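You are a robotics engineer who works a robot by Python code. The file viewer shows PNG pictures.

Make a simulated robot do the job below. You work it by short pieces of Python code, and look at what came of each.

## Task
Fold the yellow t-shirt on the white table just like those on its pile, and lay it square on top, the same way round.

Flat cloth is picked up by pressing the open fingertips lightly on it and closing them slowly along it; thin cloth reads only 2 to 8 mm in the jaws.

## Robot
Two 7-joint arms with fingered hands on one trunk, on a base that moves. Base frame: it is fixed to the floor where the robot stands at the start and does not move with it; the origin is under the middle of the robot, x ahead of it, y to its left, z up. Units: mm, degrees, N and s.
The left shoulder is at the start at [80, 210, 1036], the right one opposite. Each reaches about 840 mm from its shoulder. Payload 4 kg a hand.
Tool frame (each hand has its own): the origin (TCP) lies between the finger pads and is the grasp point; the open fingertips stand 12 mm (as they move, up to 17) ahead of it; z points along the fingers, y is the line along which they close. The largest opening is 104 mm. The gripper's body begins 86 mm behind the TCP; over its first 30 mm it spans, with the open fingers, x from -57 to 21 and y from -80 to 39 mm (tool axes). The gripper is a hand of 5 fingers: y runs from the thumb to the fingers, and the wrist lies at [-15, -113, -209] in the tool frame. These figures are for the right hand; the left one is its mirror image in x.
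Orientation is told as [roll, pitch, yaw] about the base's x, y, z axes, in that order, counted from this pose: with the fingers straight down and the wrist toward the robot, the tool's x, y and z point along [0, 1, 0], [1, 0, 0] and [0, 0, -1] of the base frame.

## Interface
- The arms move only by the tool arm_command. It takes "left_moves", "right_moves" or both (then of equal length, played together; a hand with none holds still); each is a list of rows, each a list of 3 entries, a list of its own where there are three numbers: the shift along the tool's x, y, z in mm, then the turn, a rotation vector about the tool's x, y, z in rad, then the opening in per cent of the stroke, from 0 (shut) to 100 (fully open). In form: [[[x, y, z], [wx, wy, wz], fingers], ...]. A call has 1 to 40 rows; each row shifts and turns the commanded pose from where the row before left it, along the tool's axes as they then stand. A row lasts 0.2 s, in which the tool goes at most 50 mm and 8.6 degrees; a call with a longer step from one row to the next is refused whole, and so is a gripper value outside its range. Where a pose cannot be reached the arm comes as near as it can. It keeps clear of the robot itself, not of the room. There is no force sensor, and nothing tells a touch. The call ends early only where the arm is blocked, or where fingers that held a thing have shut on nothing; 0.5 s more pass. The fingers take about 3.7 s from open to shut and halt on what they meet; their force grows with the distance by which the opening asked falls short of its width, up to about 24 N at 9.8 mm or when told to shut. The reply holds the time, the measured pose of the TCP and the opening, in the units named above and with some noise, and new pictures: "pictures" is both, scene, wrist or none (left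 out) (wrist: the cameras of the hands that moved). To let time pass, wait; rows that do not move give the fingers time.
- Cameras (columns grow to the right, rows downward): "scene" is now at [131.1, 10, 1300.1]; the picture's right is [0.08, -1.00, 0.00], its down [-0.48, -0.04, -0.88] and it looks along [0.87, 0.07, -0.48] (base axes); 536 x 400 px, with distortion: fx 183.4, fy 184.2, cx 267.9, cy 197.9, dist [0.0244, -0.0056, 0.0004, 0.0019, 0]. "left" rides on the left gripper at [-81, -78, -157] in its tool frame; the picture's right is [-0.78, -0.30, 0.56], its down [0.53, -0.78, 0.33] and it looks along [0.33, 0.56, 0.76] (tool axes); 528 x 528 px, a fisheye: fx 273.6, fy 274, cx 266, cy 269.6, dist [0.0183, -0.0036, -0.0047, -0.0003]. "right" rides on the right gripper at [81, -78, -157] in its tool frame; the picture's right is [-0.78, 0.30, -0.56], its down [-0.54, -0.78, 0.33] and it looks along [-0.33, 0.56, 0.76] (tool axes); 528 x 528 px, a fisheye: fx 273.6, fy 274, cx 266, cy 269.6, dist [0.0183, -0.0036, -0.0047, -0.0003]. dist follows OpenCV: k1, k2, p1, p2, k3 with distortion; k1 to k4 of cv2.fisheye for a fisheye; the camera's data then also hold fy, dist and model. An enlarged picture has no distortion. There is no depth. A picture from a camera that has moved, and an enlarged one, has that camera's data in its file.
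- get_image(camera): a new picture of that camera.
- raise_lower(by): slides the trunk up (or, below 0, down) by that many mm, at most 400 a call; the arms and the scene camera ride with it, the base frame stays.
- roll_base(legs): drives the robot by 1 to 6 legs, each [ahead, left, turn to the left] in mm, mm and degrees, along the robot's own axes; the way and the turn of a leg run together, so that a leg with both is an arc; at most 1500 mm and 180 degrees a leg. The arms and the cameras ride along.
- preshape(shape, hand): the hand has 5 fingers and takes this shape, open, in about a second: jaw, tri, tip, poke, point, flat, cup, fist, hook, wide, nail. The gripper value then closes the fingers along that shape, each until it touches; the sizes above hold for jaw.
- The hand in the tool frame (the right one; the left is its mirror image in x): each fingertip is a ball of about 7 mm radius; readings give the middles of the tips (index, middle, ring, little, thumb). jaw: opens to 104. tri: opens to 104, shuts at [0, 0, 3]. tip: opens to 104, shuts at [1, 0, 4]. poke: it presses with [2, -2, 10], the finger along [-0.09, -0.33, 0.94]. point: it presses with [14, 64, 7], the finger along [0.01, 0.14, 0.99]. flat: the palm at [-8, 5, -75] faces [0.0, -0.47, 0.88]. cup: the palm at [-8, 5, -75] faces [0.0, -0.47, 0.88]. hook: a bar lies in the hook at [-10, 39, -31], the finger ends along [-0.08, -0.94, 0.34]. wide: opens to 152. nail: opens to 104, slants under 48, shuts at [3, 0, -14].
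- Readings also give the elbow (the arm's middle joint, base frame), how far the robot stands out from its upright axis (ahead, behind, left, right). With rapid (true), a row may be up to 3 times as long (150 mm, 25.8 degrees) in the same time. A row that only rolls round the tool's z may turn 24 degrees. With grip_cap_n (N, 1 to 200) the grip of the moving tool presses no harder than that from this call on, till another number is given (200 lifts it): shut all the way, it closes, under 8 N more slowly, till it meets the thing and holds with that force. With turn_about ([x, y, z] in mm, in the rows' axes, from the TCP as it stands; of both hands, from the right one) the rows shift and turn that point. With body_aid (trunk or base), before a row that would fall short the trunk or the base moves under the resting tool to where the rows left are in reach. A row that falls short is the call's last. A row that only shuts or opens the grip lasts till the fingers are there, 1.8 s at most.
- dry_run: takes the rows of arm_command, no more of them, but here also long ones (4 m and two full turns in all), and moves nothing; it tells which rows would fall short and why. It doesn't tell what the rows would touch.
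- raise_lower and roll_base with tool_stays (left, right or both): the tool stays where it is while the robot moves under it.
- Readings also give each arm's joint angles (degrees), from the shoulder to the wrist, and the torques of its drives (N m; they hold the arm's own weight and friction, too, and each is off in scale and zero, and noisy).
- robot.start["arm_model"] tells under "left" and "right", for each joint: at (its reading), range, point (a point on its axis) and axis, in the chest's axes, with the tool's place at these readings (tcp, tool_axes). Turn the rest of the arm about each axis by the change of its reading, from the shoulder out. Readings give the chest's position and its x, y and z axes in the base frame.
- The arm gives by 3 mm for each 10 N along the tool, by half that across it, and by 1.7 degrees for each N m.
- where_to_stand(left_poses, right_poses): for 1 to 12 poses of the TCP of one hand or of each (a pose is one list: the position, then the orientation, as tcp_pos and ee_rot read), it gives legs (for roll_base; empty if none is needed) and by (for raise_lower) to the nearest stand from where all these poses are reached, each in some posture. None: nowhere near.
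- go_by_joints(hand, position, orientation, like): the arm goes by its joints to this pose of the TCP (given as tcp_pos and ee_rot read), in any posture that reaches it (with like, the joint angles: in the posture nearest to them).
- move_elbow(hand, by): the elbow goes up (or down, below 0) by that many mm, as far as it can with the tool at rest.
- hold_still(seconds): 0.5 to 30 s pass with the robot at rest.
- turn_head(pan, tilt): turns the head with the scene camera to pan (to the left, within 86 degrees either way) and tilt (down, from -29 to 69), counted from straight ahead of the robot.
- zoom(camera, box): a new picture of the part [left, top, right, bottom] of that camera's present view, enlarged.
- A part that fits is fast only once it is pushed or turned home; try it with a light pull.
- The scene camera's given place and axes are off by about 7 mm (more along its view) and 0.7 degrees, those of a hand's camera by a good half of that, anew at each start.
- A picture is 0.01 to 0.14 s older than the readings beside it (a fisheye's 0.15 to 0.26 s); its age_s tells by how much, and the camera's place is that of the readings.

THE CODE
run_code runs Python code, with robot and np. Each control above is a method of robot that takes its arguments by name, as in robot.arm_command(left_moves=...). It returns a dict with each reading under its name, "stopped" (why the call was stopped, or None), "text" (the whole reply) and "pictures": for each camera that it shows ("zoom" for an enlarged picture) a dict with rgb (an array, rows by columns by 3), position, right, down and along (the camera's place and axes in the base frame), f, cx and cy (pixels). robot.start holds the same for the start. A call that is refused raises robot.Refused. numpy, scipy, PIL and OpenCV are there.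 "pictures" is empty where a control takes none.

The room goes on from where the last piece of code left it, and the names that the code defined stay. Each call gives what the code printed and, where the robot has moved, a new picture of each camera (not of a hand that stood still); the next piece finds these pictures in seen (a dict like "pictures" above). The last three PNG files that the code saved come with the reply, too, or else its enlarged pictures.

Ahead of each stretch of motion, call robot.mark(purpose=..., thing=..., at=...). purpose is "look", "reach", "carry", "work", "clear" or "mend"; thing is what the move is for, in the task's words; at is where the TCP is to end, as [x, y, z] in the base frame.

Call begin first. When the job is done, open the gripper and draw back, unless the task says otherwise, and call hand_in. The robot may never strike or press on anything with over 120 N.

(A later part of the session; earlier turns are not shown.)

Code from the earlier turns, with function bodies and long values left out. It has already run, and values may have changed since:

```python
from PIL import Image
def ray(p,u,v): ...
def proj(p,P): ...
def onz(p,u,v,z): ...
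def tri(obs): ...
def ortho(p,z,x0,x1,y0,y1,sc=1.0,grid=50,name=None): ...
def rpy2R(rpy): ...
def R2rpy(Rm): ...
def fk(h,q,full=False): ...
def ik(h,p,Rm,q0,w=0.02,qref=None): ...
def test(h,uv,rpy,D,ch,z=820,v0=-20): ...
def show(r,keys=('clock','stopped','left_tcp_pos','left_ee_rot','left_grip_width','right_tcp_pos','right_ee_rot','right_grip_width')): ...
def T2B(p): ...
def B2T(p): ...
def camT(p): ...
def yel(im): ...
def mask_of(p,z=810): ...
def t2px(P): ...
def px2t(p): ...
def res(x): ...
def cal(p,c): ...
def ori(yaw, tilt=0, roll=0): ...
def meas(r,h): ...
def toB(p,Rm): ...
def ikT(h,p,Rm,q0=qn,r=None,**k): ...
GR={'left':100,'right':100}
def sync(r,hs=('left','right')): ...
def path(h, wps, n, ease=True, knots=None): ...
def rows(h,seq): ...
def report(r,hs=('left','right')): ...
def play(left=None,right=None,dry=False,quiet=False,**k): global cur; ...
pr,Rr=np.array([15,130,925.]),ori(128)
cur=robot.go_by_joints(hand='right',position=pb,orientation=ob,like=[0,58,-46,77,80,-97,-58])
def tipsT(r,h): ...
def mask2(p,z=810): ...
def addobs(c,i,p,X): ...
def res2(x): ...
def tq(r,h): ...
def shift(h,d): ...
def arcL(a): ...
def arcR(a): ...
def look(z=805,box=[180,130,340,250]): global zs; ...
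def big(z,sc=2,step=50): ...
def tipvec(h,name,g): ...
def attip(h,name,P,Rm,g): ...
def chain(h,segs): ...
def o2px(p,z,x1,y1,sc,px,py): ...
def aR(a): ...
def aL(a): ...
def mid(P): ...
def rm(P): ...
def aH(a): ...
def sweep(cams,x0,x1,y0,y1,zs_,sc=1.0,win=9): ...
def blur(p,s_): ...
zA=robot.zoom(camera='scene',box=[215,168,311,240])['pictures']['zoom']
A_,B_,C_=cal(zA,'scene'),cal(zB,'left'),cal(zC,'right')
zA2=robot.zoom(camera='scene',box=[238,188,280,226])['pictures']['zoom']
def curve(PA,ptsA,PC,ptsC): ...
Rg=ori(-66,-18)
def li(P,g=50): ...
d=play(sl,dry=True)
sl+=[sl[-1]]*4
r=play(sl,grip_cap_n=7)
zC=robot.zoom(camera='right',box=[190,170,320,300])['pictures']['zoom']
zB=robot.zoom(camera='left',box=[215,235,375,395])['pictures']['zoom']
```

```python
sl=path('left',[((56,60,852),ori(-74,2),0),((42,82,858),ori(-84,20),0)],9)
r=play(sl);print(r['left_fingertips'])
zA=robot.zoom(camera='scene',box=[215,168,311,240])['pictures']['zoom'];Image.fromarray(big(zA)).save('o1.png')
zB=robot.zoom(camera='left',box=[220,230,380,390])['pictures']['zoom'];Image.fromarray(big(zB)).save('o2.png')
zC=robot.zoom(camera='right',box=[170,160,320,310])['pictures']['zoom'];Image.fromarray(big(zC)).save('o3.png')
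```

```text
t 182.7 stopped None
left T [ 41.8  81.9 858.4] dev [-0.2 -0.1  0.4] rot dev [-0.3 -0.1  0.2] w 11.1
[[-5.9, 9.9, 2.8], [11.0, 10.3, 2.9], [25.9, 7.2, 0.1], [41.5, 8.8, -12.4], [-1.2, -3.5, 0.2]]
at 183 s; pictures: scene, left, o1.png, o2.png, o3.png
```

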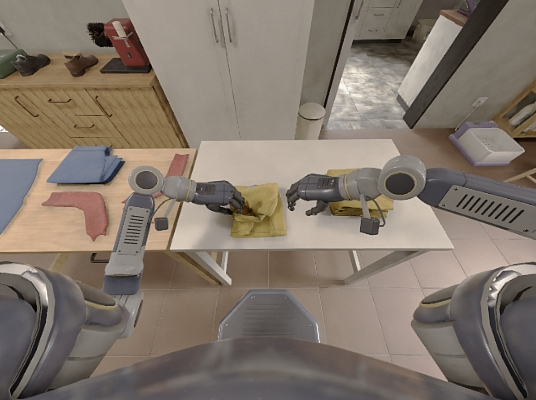

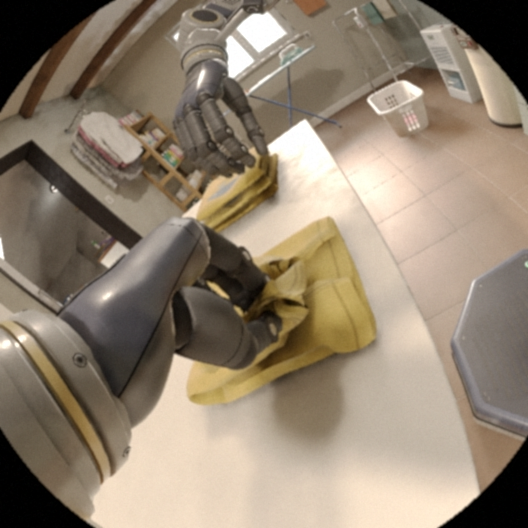

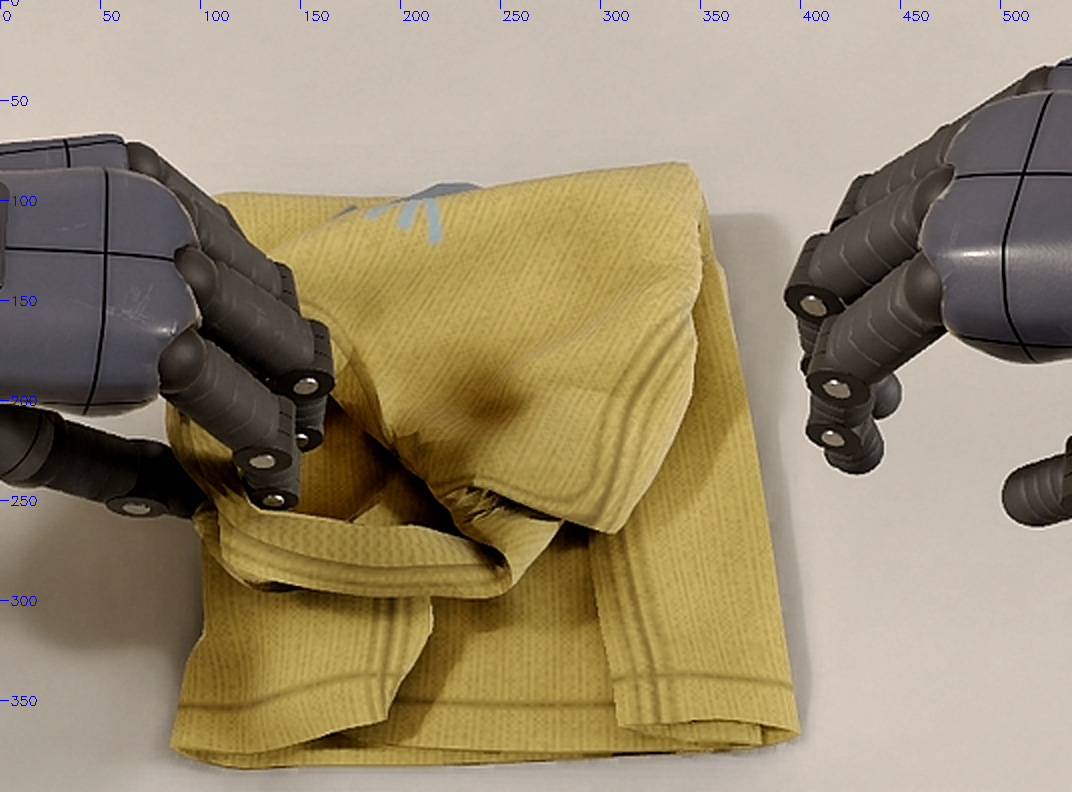

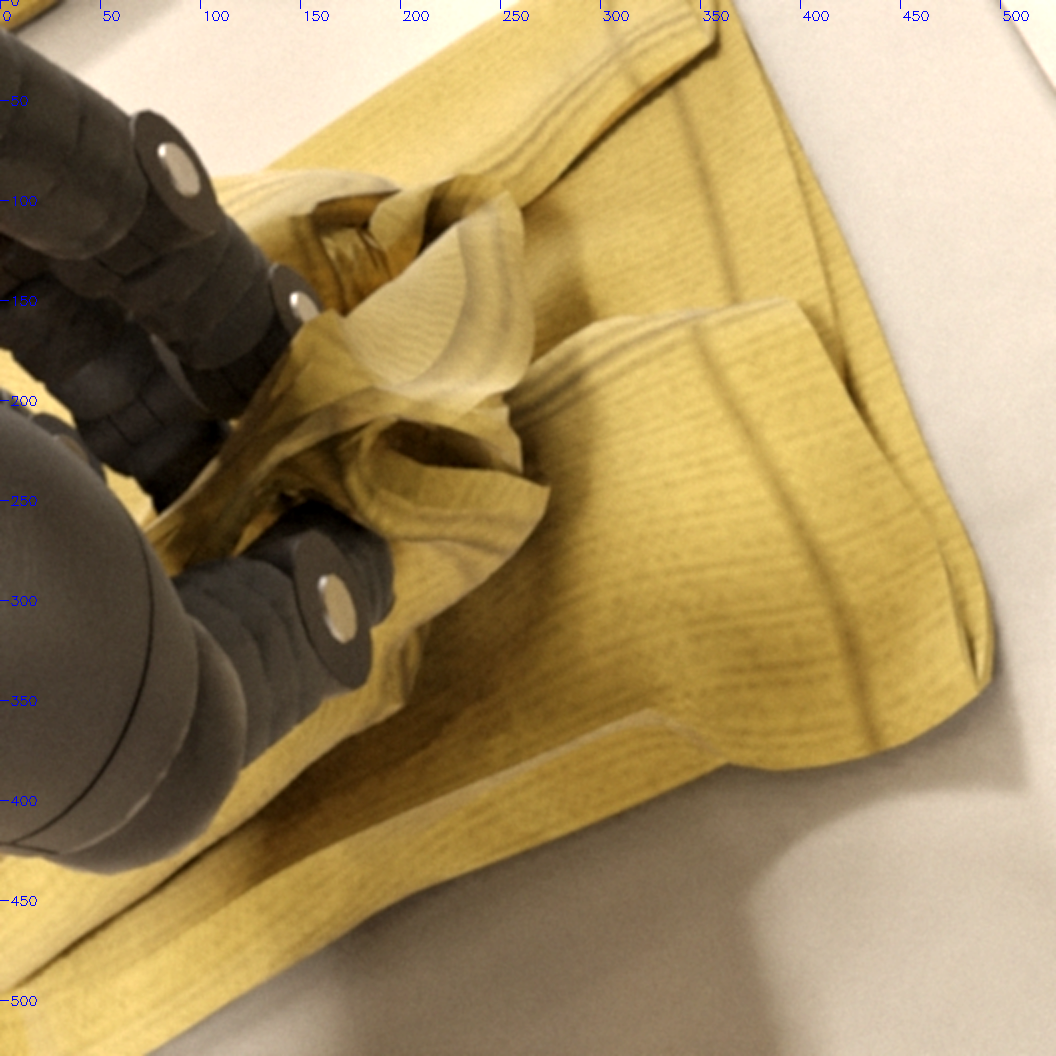

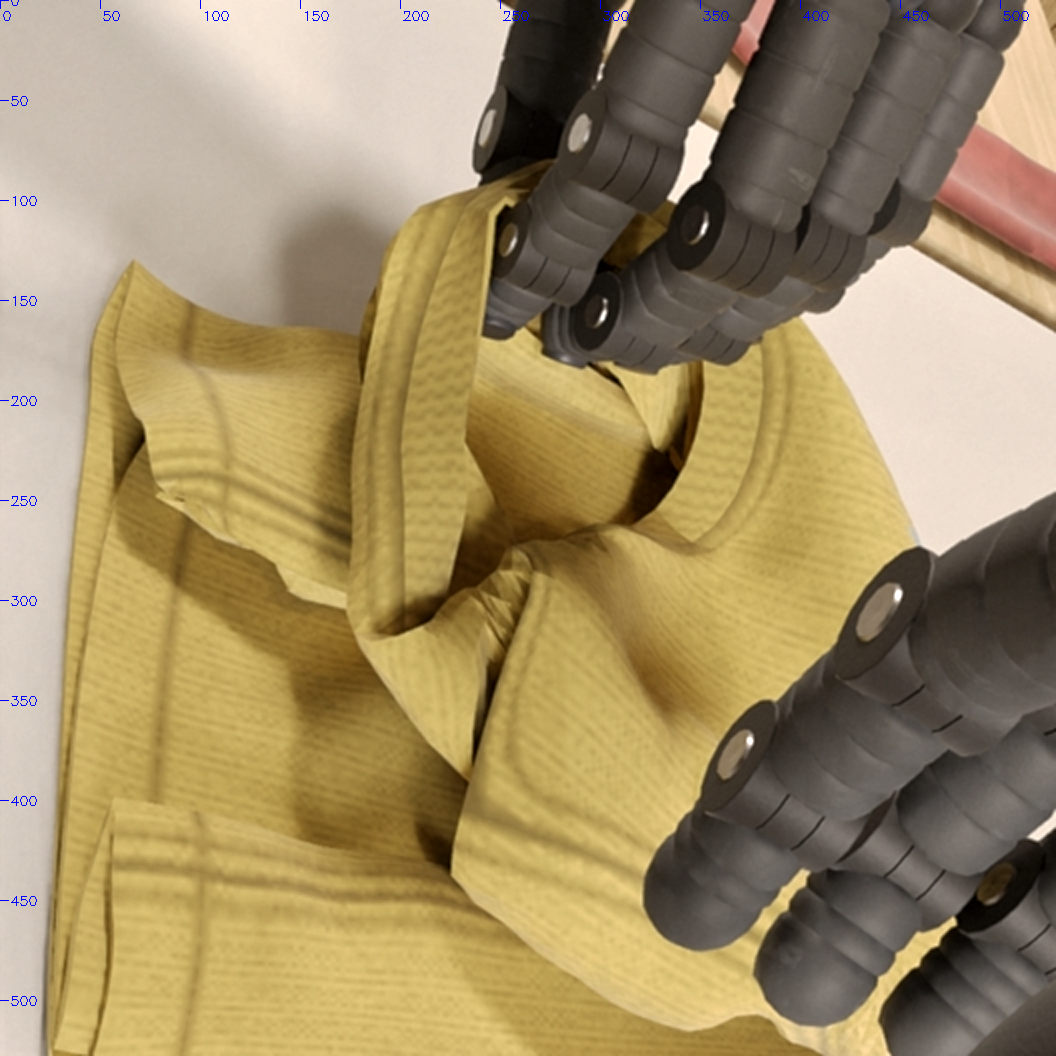

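```python
A_,B_,C_=cal(zA,'scene'),cal(zB,'left'),cal(zC,'right')
for n,a,b,c in [('R inner',(230,245),None,(260,275)),('R corner',(310,267),None,(227,437)),('band fold',(253,296),(250,98),(181,318)),('band edge',(175,261),None,(233,220)),('wall mid',(197,223),None,(310,262)),('front neck',(165,200),None,(351,200)),('mid PIP',(153,193),None,(348,113)),('idx DIP',(137,249),(150,152),(254,120))]:
    print(n,tri([(P,*q) for P,q in((A_,a),(B_,b),(C_,c)) if q]))
print(tipsT(cur,'left').round(1))
zA2=robot.zoom(camera='scene',box=[238,192,280,226])['pictures']['zoom'];Image.fromarray(big(zA2)).save('o1.png')
zC2=robot.zoom(camera='right',box=[205,205,285,285])['pictures']['zoom'];Image.fromarray(big(zC2)).save('o2.png')
```

```text
R inner (array([ 44.9,  17.5, 851.5]), [0.3, 0.3])
R corner (array([ 50.3, -28.1, 816.2]), [0.6, 0.6])
band fold (array([ 24.7,   5.2, 829.6]), [0.6, 0.3, 0.8])
band edge (array([ 40.2,  49.1, 842.3]), [0.1, 0.1])
wall mid (array([ 65.9,  36.6, 847.9]), [3.7, 3.7])
front neck (array([ 69.4,  52.6, 869.8]), [4.8, 4.8])
mid PIP (array([ 49.8,  55.2, 901. ]), [0.4, 0.4])
idx DIP (array([ 29.3,  64.8, 875.6]), [0.7, 0.6, 0.5])
[[ 37.1  71.1 859.2]
 [ 53.9  72.5 859.3]
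 [ 68.3  78.  860.8]
 [ 83.5  82.5 873.2]
 [ 40.3  85.  857. ]]
at 183 s; pictures: o1.png, o2.png
```

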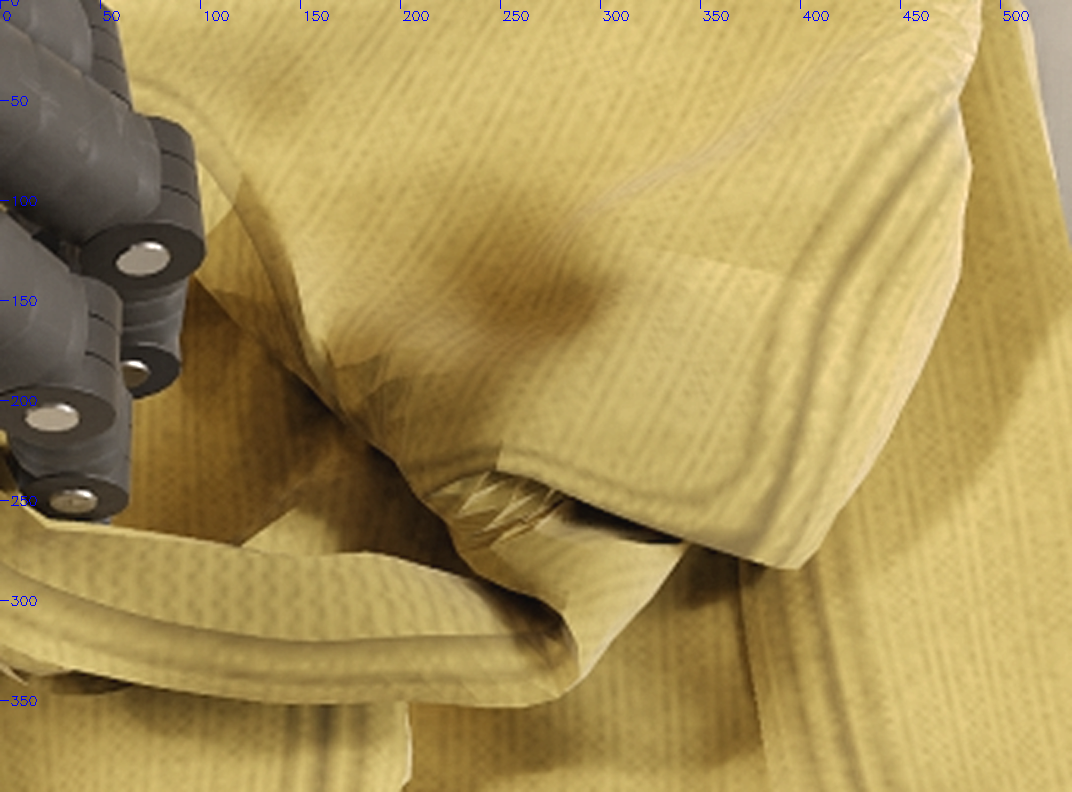

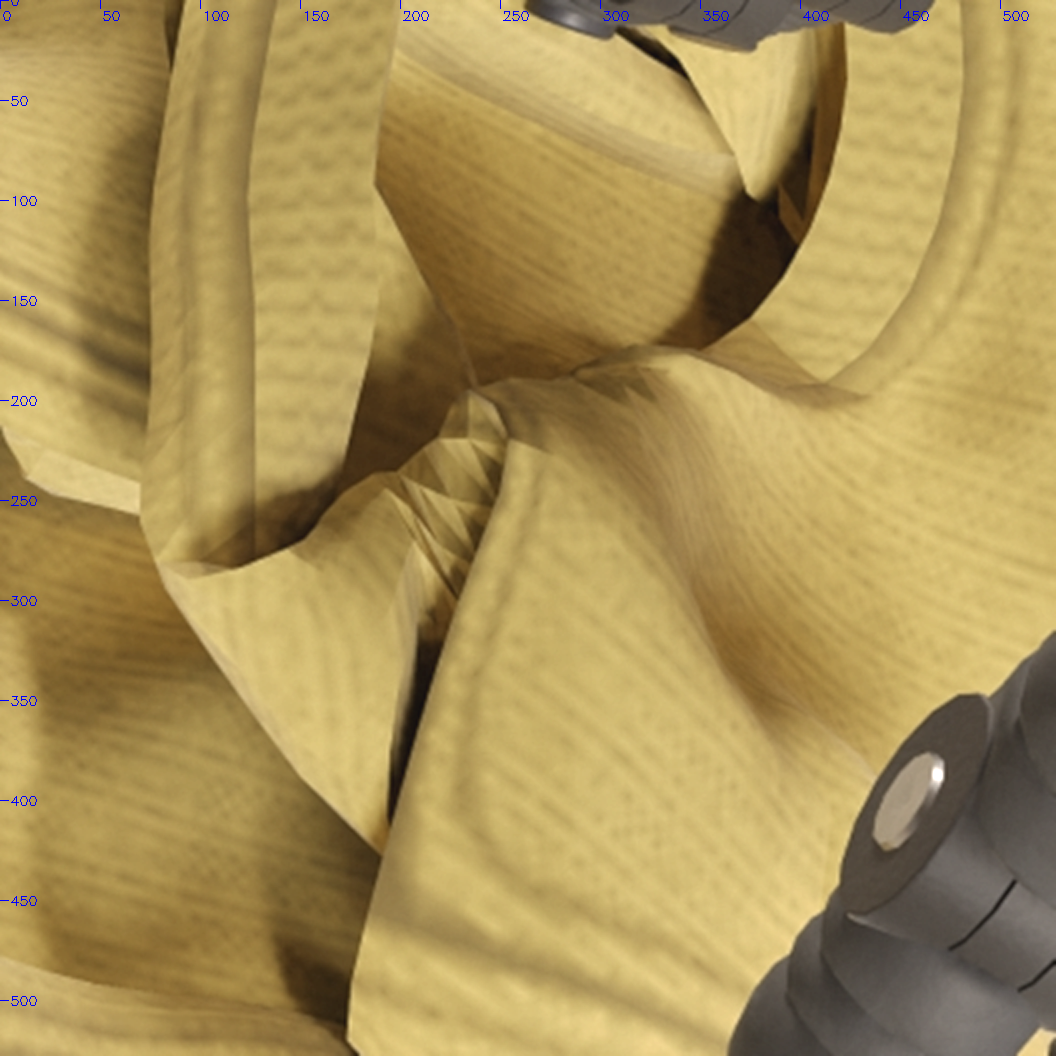

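```python
Rg=ori(92,5)
def rmid(P,g=36): return attip('right','middle',P,Rg,g)
sl=path('left',[((40,85,860),ori(-84,40),0)],10);sl+=[sl[-1]]*12
sr=path('right',[((40,-40,900),ori(84,8),34),rmid((59,33,872)),rmid((59,35,852)),rmid((58,34,835))],22)
d=play(sl,sr,dry=True)
if 'every row is in reach' in d['text']:
    r=play(sl,sr);print(tipsT(r,'right').round(1),r['left_fingertips'])
    zC=robot.zoom(camera='right',box=[200,235,350,385])['pictures']['zoom']
    zB=robot.zoom(camera='left',box=[215,215,375,375])['pictures']['zoom']
    zA=robot.zoom(camera='scene',box=[225,175,305,235])['pictures']['zoom']
    Image.fromarray(np.hstack([zC['rgb'],zB['rgb']])).save('o1.png');Image.fromarray(big(zA)).save('o2.png')
```

```text
left_moves max step 0.5 2.6
right_moves max step 11.6 1.9
every row is in reach
left fingertips at the last pose, as now bent (base frame): [[703.0, 241.0, 864.0], [719.0, 247.0, 864.0], [733.0, 256.0, 865.0], [745.0, 266.0, 875.0], [704.0, 255.0, 858.0]]
right fingertips at the last pose, as now bent (base frame): [[719.0, 199.0, 836.0], [736.0, 203.0, 836.0], [752.0, 207.0, 839.0], [766.0, 212.0, 852.0], [738.0, 156.0, 833.0]]
t 187.9 stopped None
left T [ 39.9  85.9 860.1] dev [-0.1  0.9  0.1] rot dev [0.2 0.2 0.2] w 11.1
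right T [ 46.9   7.1 837.9] dev [-1.  -0.5  1.2] rot dev [ 0.2  0.5 -0.1] w 36.1
[[ 40.   32.9 836.1]
 [ 57.2  34.  835.6]
 [ 73.6  33.7 838.7]
 [ 88.4  35.1 852.5]
 [ 47.1 -18.2 831.9]] [[-5.9, 9.9, 2.8], [11.0, 10.3, 2.9], [25.9, 7.2, 0.1], [41.5, 8.8, -12.4], [-1.2, -3.5, 0.2]]
at 188 s; pictures: scene, right, left, o1.png, o2.png
```

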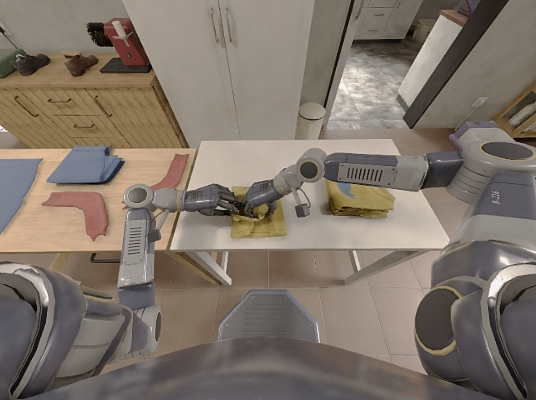

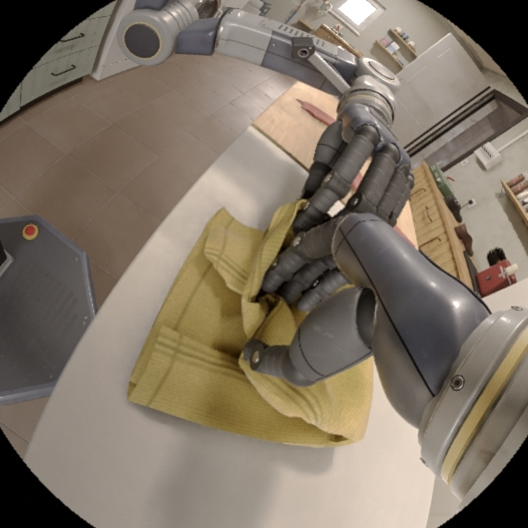

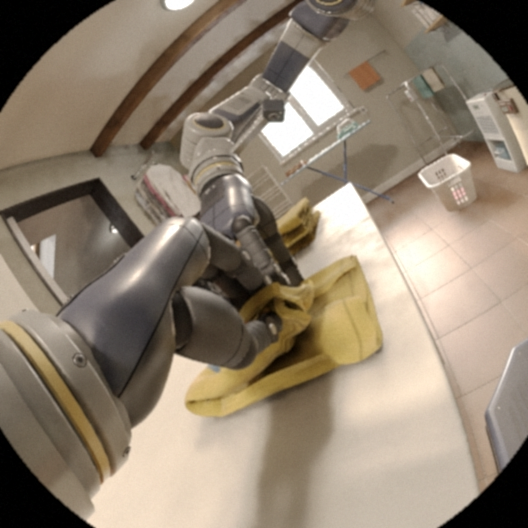

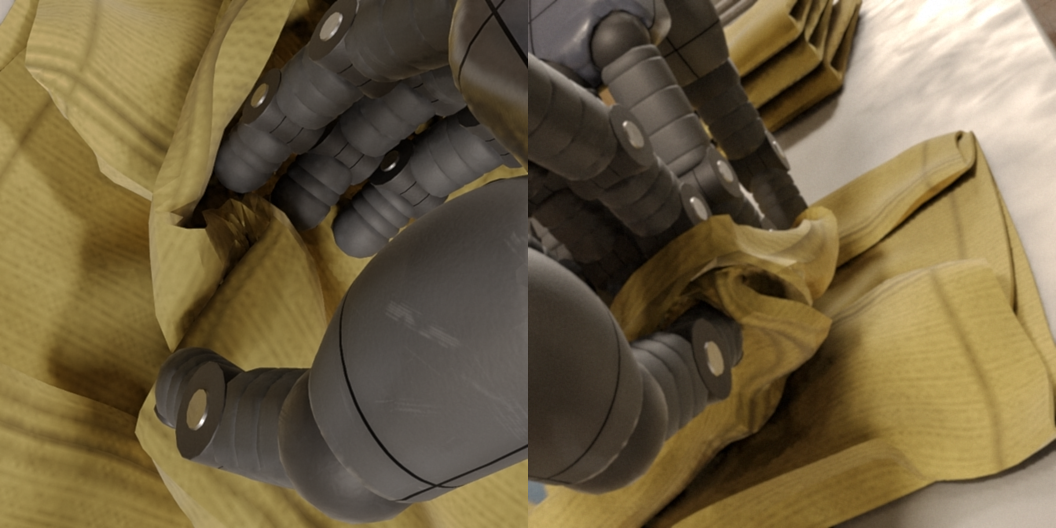

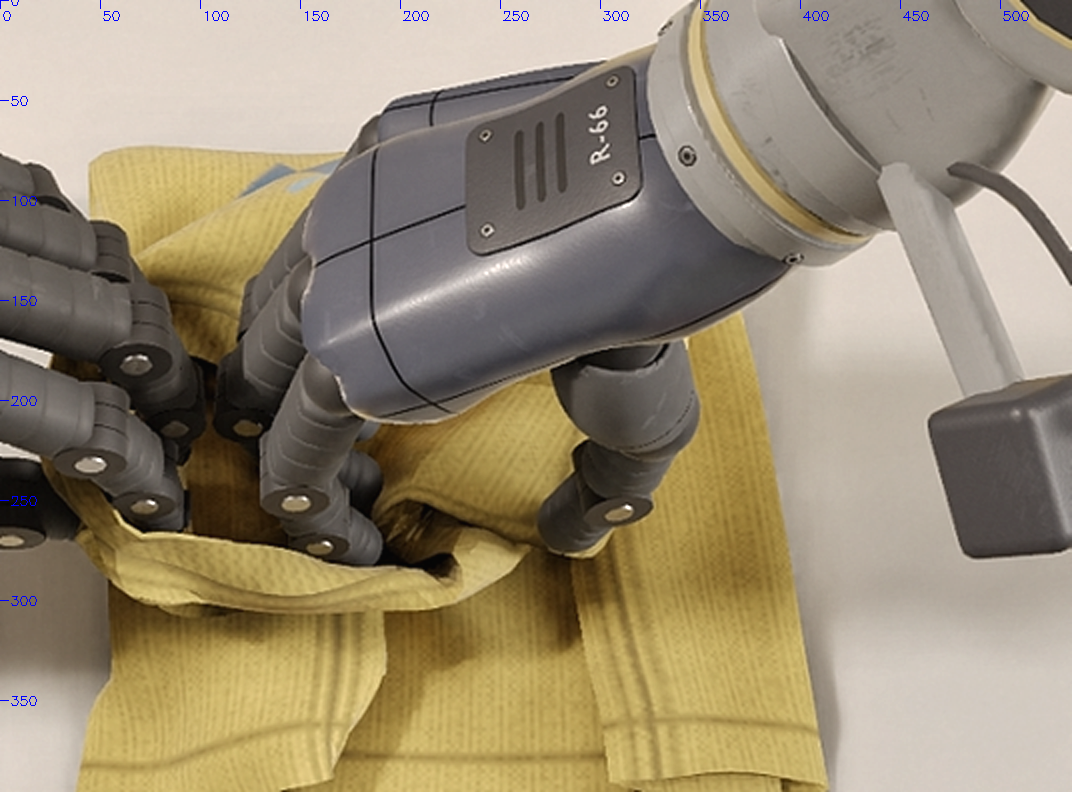

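```python
sr=path('right',[((51,7,832),ori(92,2),28),((52,8,831),ori(92,2),0)],10,ease=False,knots=[0,0.3,1]);sr+=[sr[-1]]*4
r=play(right=sr,grip_cap_n=7);print(r['right_fingertips'],r['left_grip_width'])
zC=robot.zoom(camera='right',box=[200,235,350,385])['pictures']['zoom']
zA=robot.zoom(camera='scene',box=[225,175,305,235])['pictures']['zoom']
```

```text
t 193.2 stopped None
right T [ 51.    7.7 832.2] dev [-1.  -0.3  1.2] rot dev [ 0.2  0.3 -0.1] w 10.5
[[6.9, 9.5, 3.0], [-10.3, 9.9, 2.9], [-28.0, 6.7, 0.8], [-42.4, 8.7, -12.1], [1.2, -6.8, 1.6]] 11.1
at 193 s; pictures: scene, right, 245_zoom.png, 246_zoom.png
```

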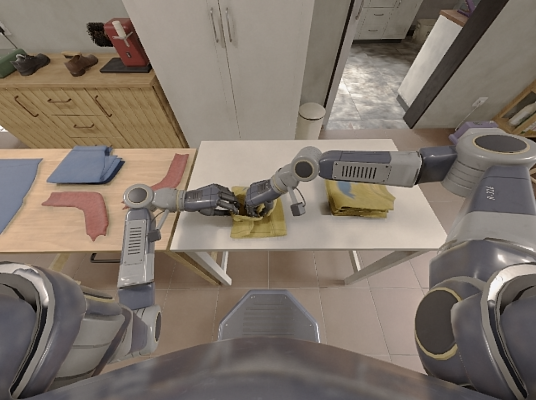

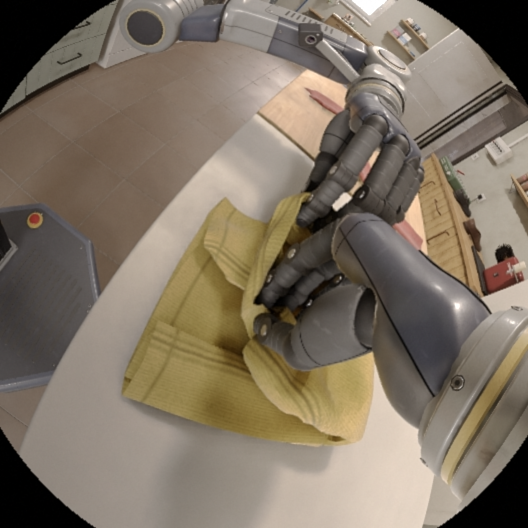

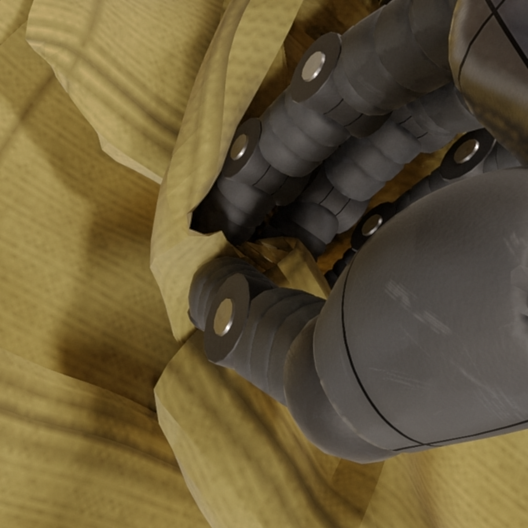

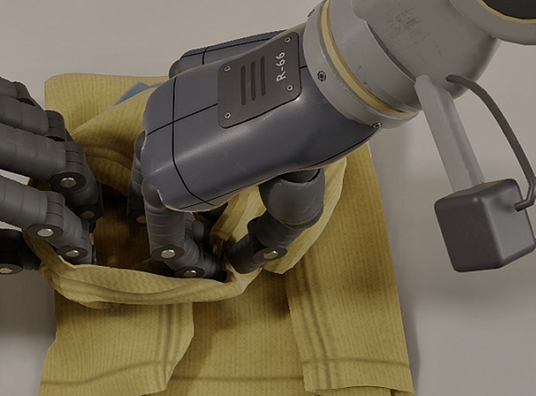

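```python
robot.mark(purpose='work',thing='spread the shoulders of the yellow t-shirt and lay them on the hem',at=toB([-12,-58,830],Rr)[0])
sl=path('left',[((42,84,875),ori(-86,36,5),0),((48,80,912),ori(-88,32,14),0)],13)
sr=path('right',[((50,-22,866),ori(90,16,-5),0),((48,-54,912),ori(88,30,-14),0)],13)
d=play(sl,sr,dry=True)
if 'every row is in reach' in d['text']:
    r=play(sl,sr)
    zA=robot.zoom(camera='scene',box=[215,160,321,240])['pictures']['zoom'];Image.fromarray(big(zA)).save('o1.png')
    zB=robot.zoom(camera='left',box=[170,220,400,450])['pictures']['zoom'];Image.fromarray(big(zB)).save('o2.png')
    zC=robot.zoom(camera='right',box=[120,220,350,450])['pictures']['zoom'];Image.fromarray(big(zC)).save('o3.png')
```

```text
left_moves max step 5.8 1.5
right_moves max step 10.4 3.3
every row is in reach
left fingertips at the last pose, as now bent (base frame): [[712.0, 237.0, 914.0], [728.0, 243.0, 917.0], [741.0, 253.0, 922.0], [750.0, 262.0, 936.0], [713.0, 252.0, 910.0]]
right fingertips at the last pose, as now bent (base frame): [[738.0, 127.0, 914.0], [755.0, 129.0, 918.0], [772.0, 126.0, 921.0], [784.0, 122.0, 936.0], [746.0, 112.0, 909.0]]
t 196.4 stopped None
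left T [ 47.3  80.2 911.7] dev [-0.7  0.2 -0.3] rot dev [-0.   0.1 -0.1] w 11.1
right T [ 48.  -55.  913.3] dev [ 0.  -1.   1.3] rot dev [0.2 0.5 0. ] w 9.2
at 197 s; pictures: scene, right, left, o1.png, o2.png, o3.png
```

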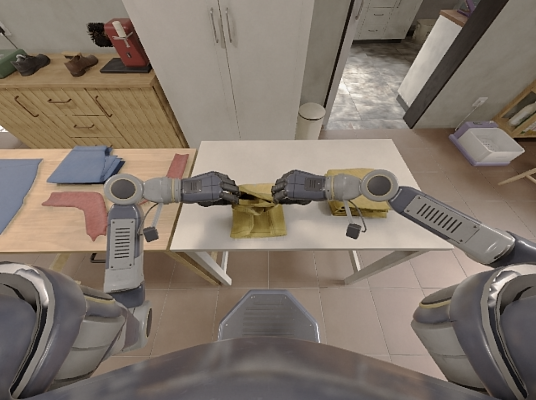

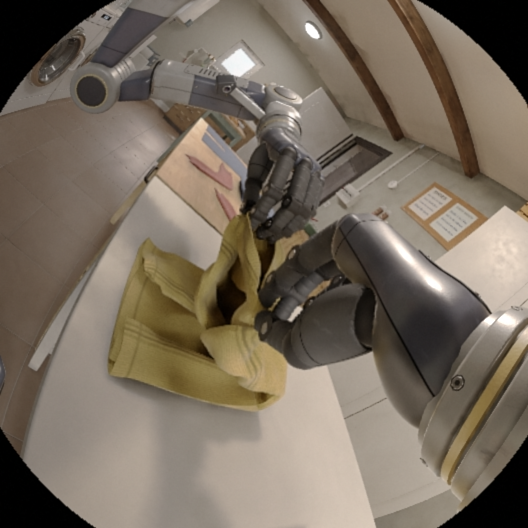

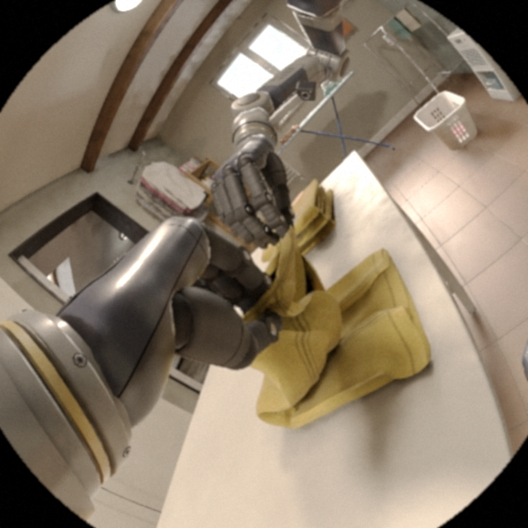

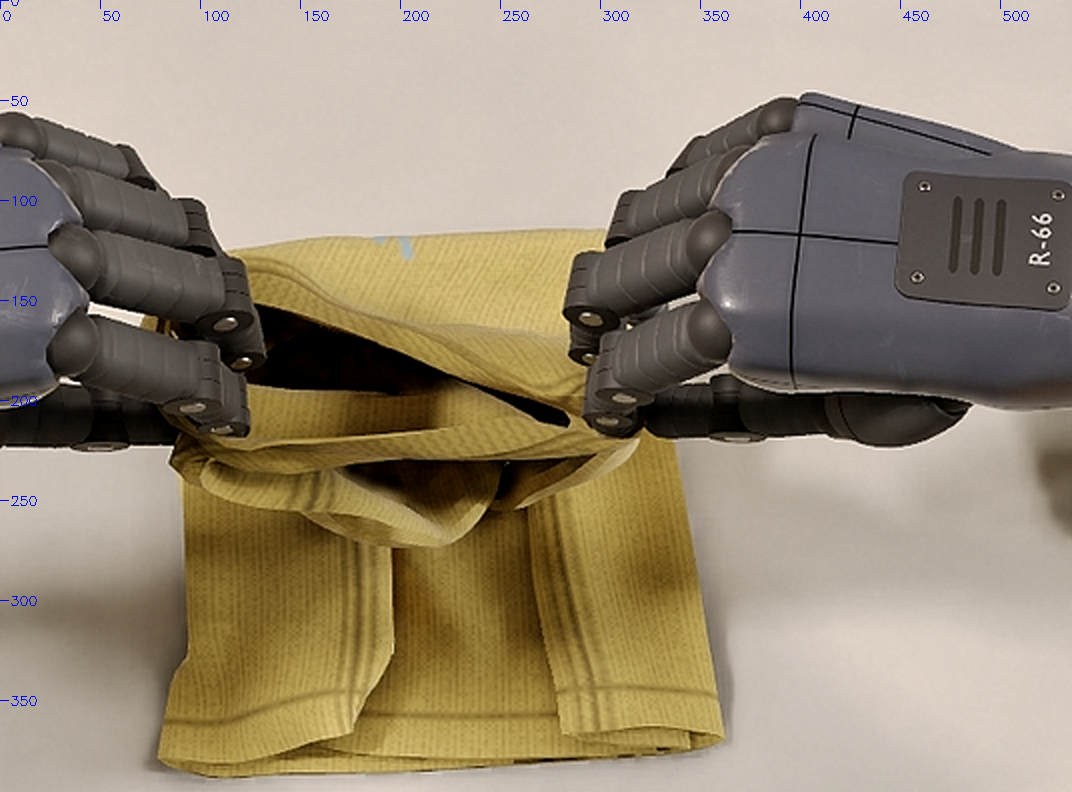

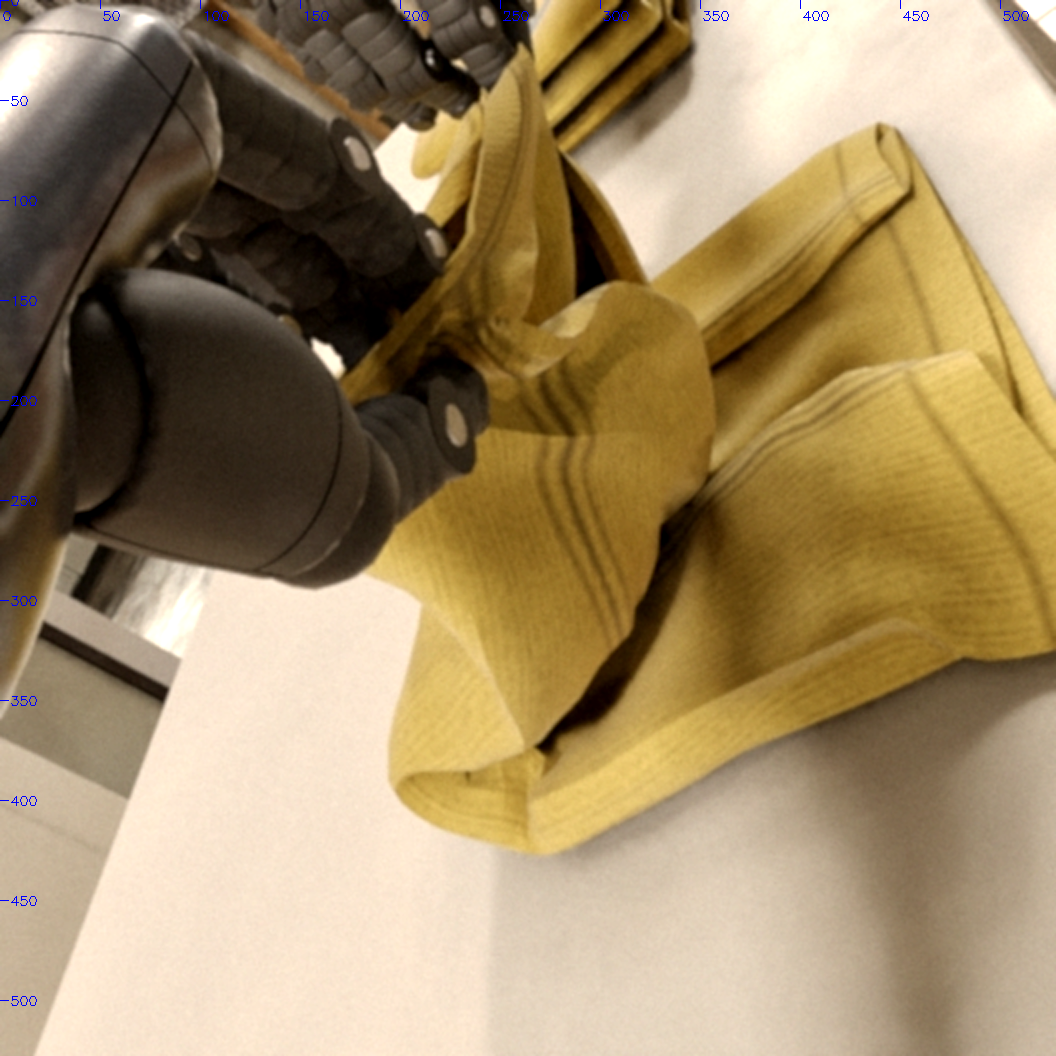

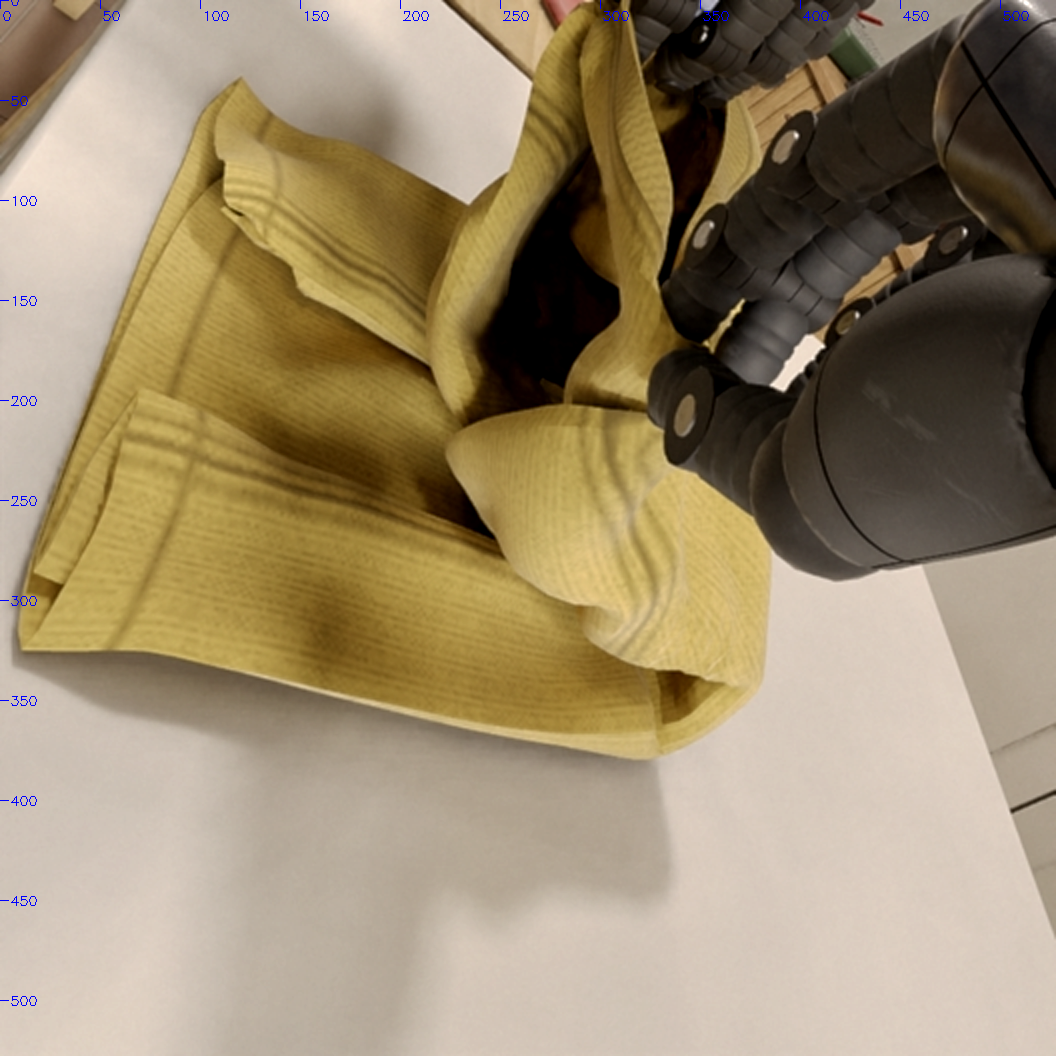

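```python
sl=path('left',[((16,81,885),ori(-88,33,12),0),((-4,82,856),ori(-88,34,7),0),((-10,82,836),ori(-88,35,3),0)],13)
sr=path('right',[((17,-56,885),ori(88,33,-12),0),((-3,-58,856),ori(88,34,-7),0),((-9,-58,835),ori(88,35,-3),0)],13)
d=play(sl,sr,dry=True)
if 'every row is in reach' in d['text']:
    r=play(sl,sr)
    zA=robot.zoom(camera='scene',box=[210,172,316,252])['pictures']['zoom'];Image.fromarray(big(zA)).save('o1.png')
    zB=robot.zoom(camera='left',box=[120,220,370,470])['pictures']['zoom']
    zC=robot.zoom(camera='right',box=[160,220,410,470])['pictures']['zoom']
    Image.fromarray(np.hstack([zB['rgb'],zC['rgb']])).save('o2.png')
    Image.fromarray(ortho(cal(zA,'scene'),825,-70,230,-110,130,3,25)).save('o3.png')
```

```text
left_moves max step 10.1 1.4
right_moves max step 10.1 1.5
every row is in reach
left fingertips at the last pose, as now bent (base frame): [[655.0, 227.0, 839.0], [671.0, 231.0, 840.0], [685.0, 239.0, 841.0], [697.0, 249.0, 853.0], [656.0, 241.0, 834.0]]
right fingertips at the last pose, as now bent (base frame): [[683.0, 111.0, 839.0], [700.0, 112.0, 840.0], [717.0, 110.0, 841.0], [732.0, 107.0, 852.0], [690.0, 97.0, 833.0]]
t 199.7 stopped None
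left T [-10.5  82.1 835.9] dev [-0.5  0.1 -0.1] rot dev [0.2 0.1 0. ] w 11.1
right T [-10.  -58.2 836.5] dev [-1.  -0.2  1.5] rot dev [0.2 0.3 0. ] w 7.8
at 201 s; pictures: scene, right, left, o1.png, o2.png, o3.png
```

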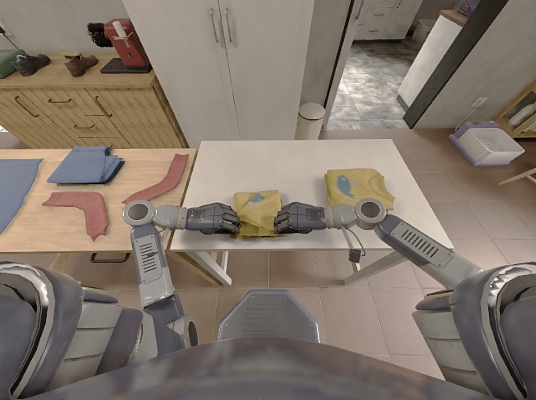

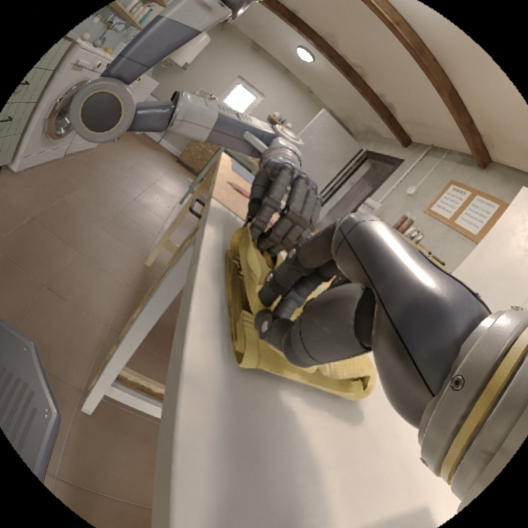

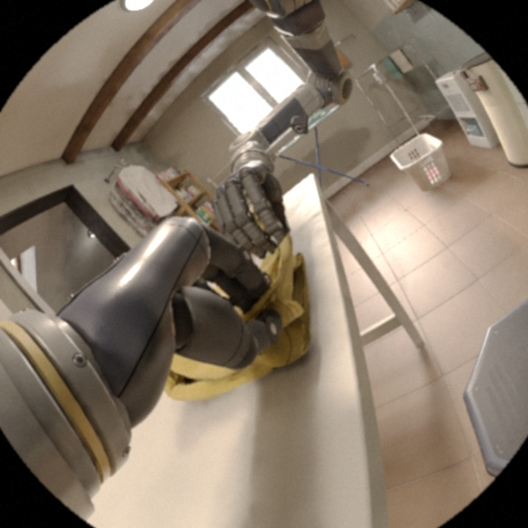

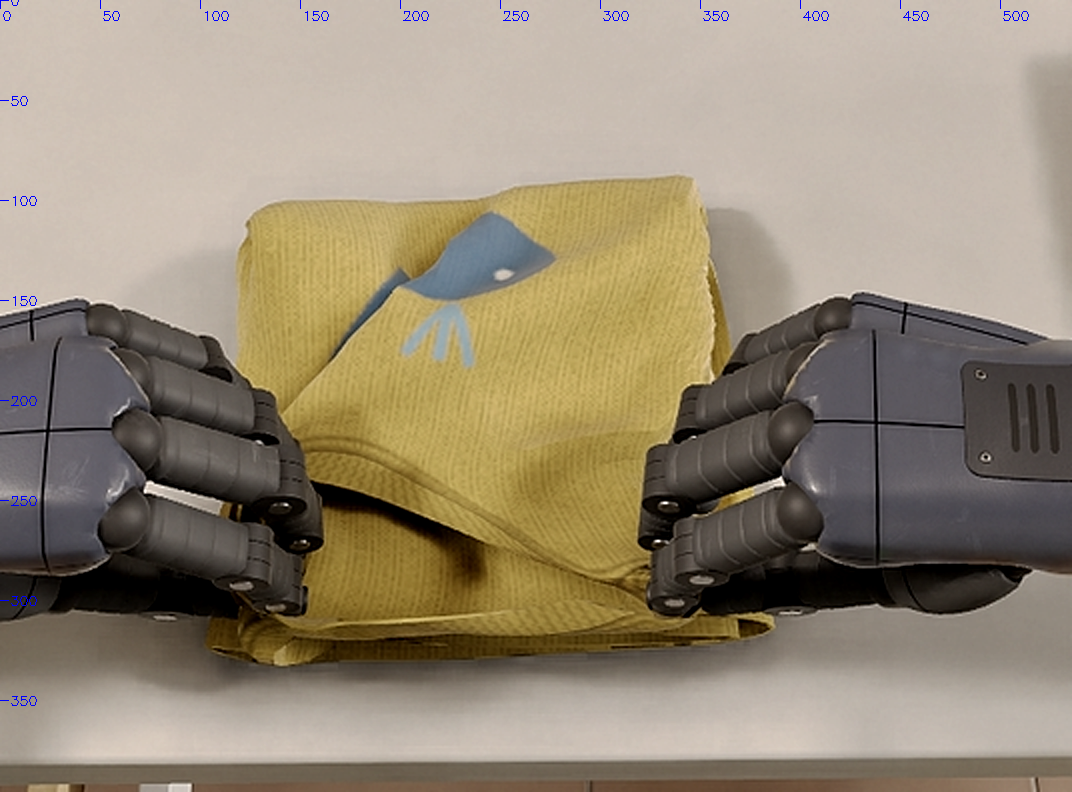

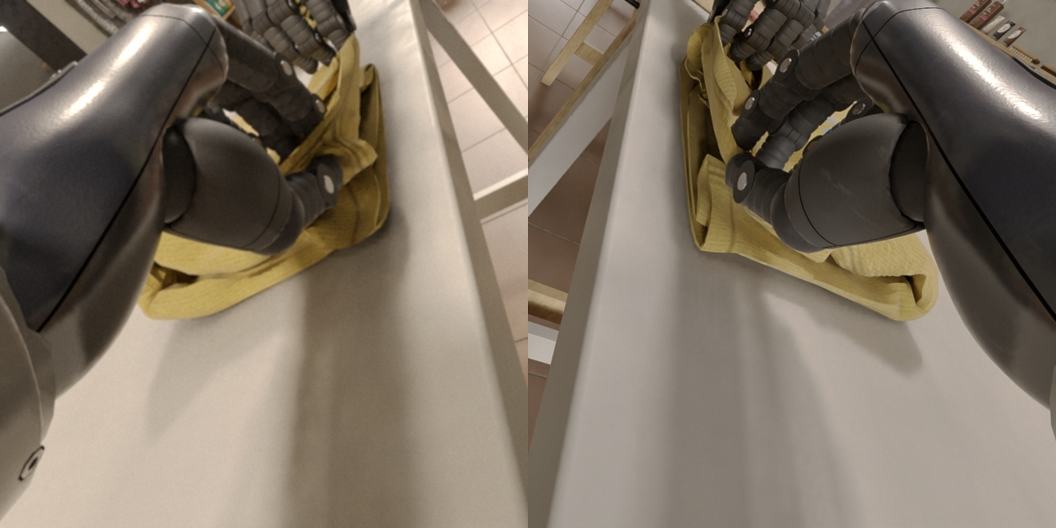

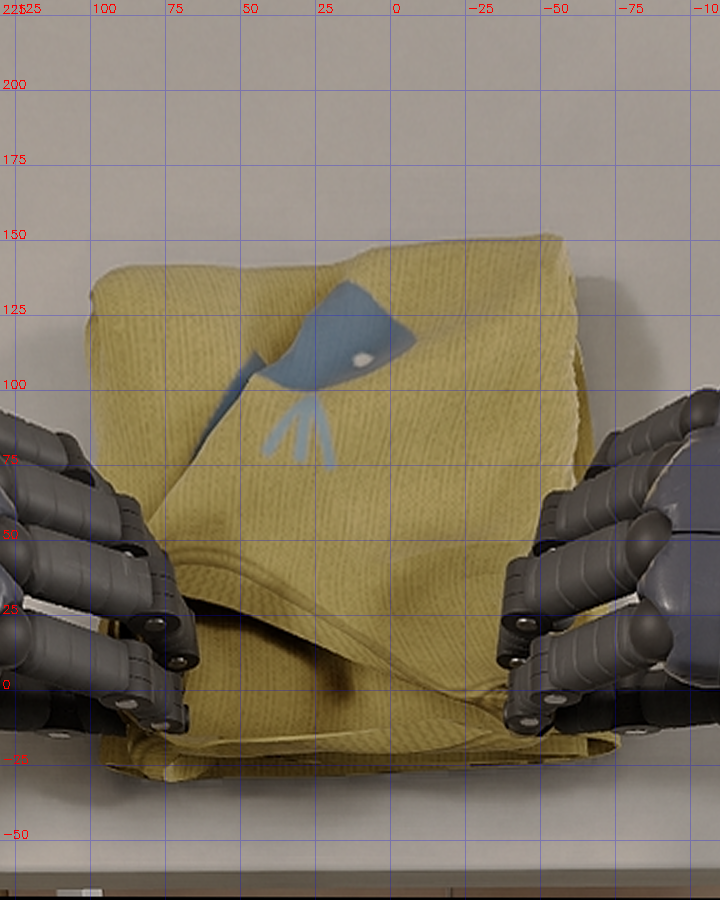

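```python
robot.mark(purpose='clear',thing='shoulders of the yellow t-shirt',at=toB([30,-130,905],Rr)[0])
sl=chain('left',[([((-13,83,833),ori(-96,33,2),0)],3,{}),([((-13,85,836),ori(-96,33,2),24)],5,dict(ease=False)),([((-15,86,862),ori(-94,28),28),((20,170,905),ori(-80,10),30)],13,{})])
sr=chain('right',[([((-12,-61,832),ori(90,35,-2),0)],3,{}),([((-12,-63,835),ori(90,35,-2),24)],5,dict(ease=False)),([((-14,-68,862),ori(90,28),28),((20,-135,910),ori(80,10),30)],13,{})])
d=play(sl,sr,dry=True)
if 'every row is in reach' in d['text']:
    r=play(sl,sr)
    zA=robot.zoom(camera='scene',box=[210,172,316,252])['pictures']['zoom'];Image.fromarray(big(zA)).save('o1.png')
    zB=robot.zoom(camera='left',box=[170,150,370,350])['pictures']['zoom'];Image.fromarray(big(zB)).save('o2.png')
    zC=robot.zoom(camera='right',box=[160,150,360,350])['pictures']['zoom'];Image.fromarray(big(zC)).save('o3.png')
```

```text
left_moves max step 14.3 3.8
right_moves max step 12.4 2.8
every row is in reach
left fingertips at the last pose, as now bent (base frame): [[666.0, 317.0, 904.0], [682.0, 325.0, 904.0], [695.0, 333.0, 905.0], [709.0, 340.0, 918.0], [665.0, 333.0, 904.0]]
right fingertips at the last pose, as now bent (base frame): [[730.0, 44.0, 909.0], [747.0, 41.0, 909.0], [764.0, 39.0, 912.0], [779.0, 40.0, 924.0], [736.0, 29.0, 909.0]]
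t 207.1 stopped None
left T [ 19.8 170.4 905. ] dev [-0.2  0.4 -0. ] rot dev [-0.1 -0.  -0.3] w 31.9
right T [  21.  -135.2  910.8] dev [ 1.  -0.2  0.8] rot dev [0.1 0.4 0.2] w 30.9
at 207 s; pictures: scene, right, left, o1.png, o2.png, o3.png
```

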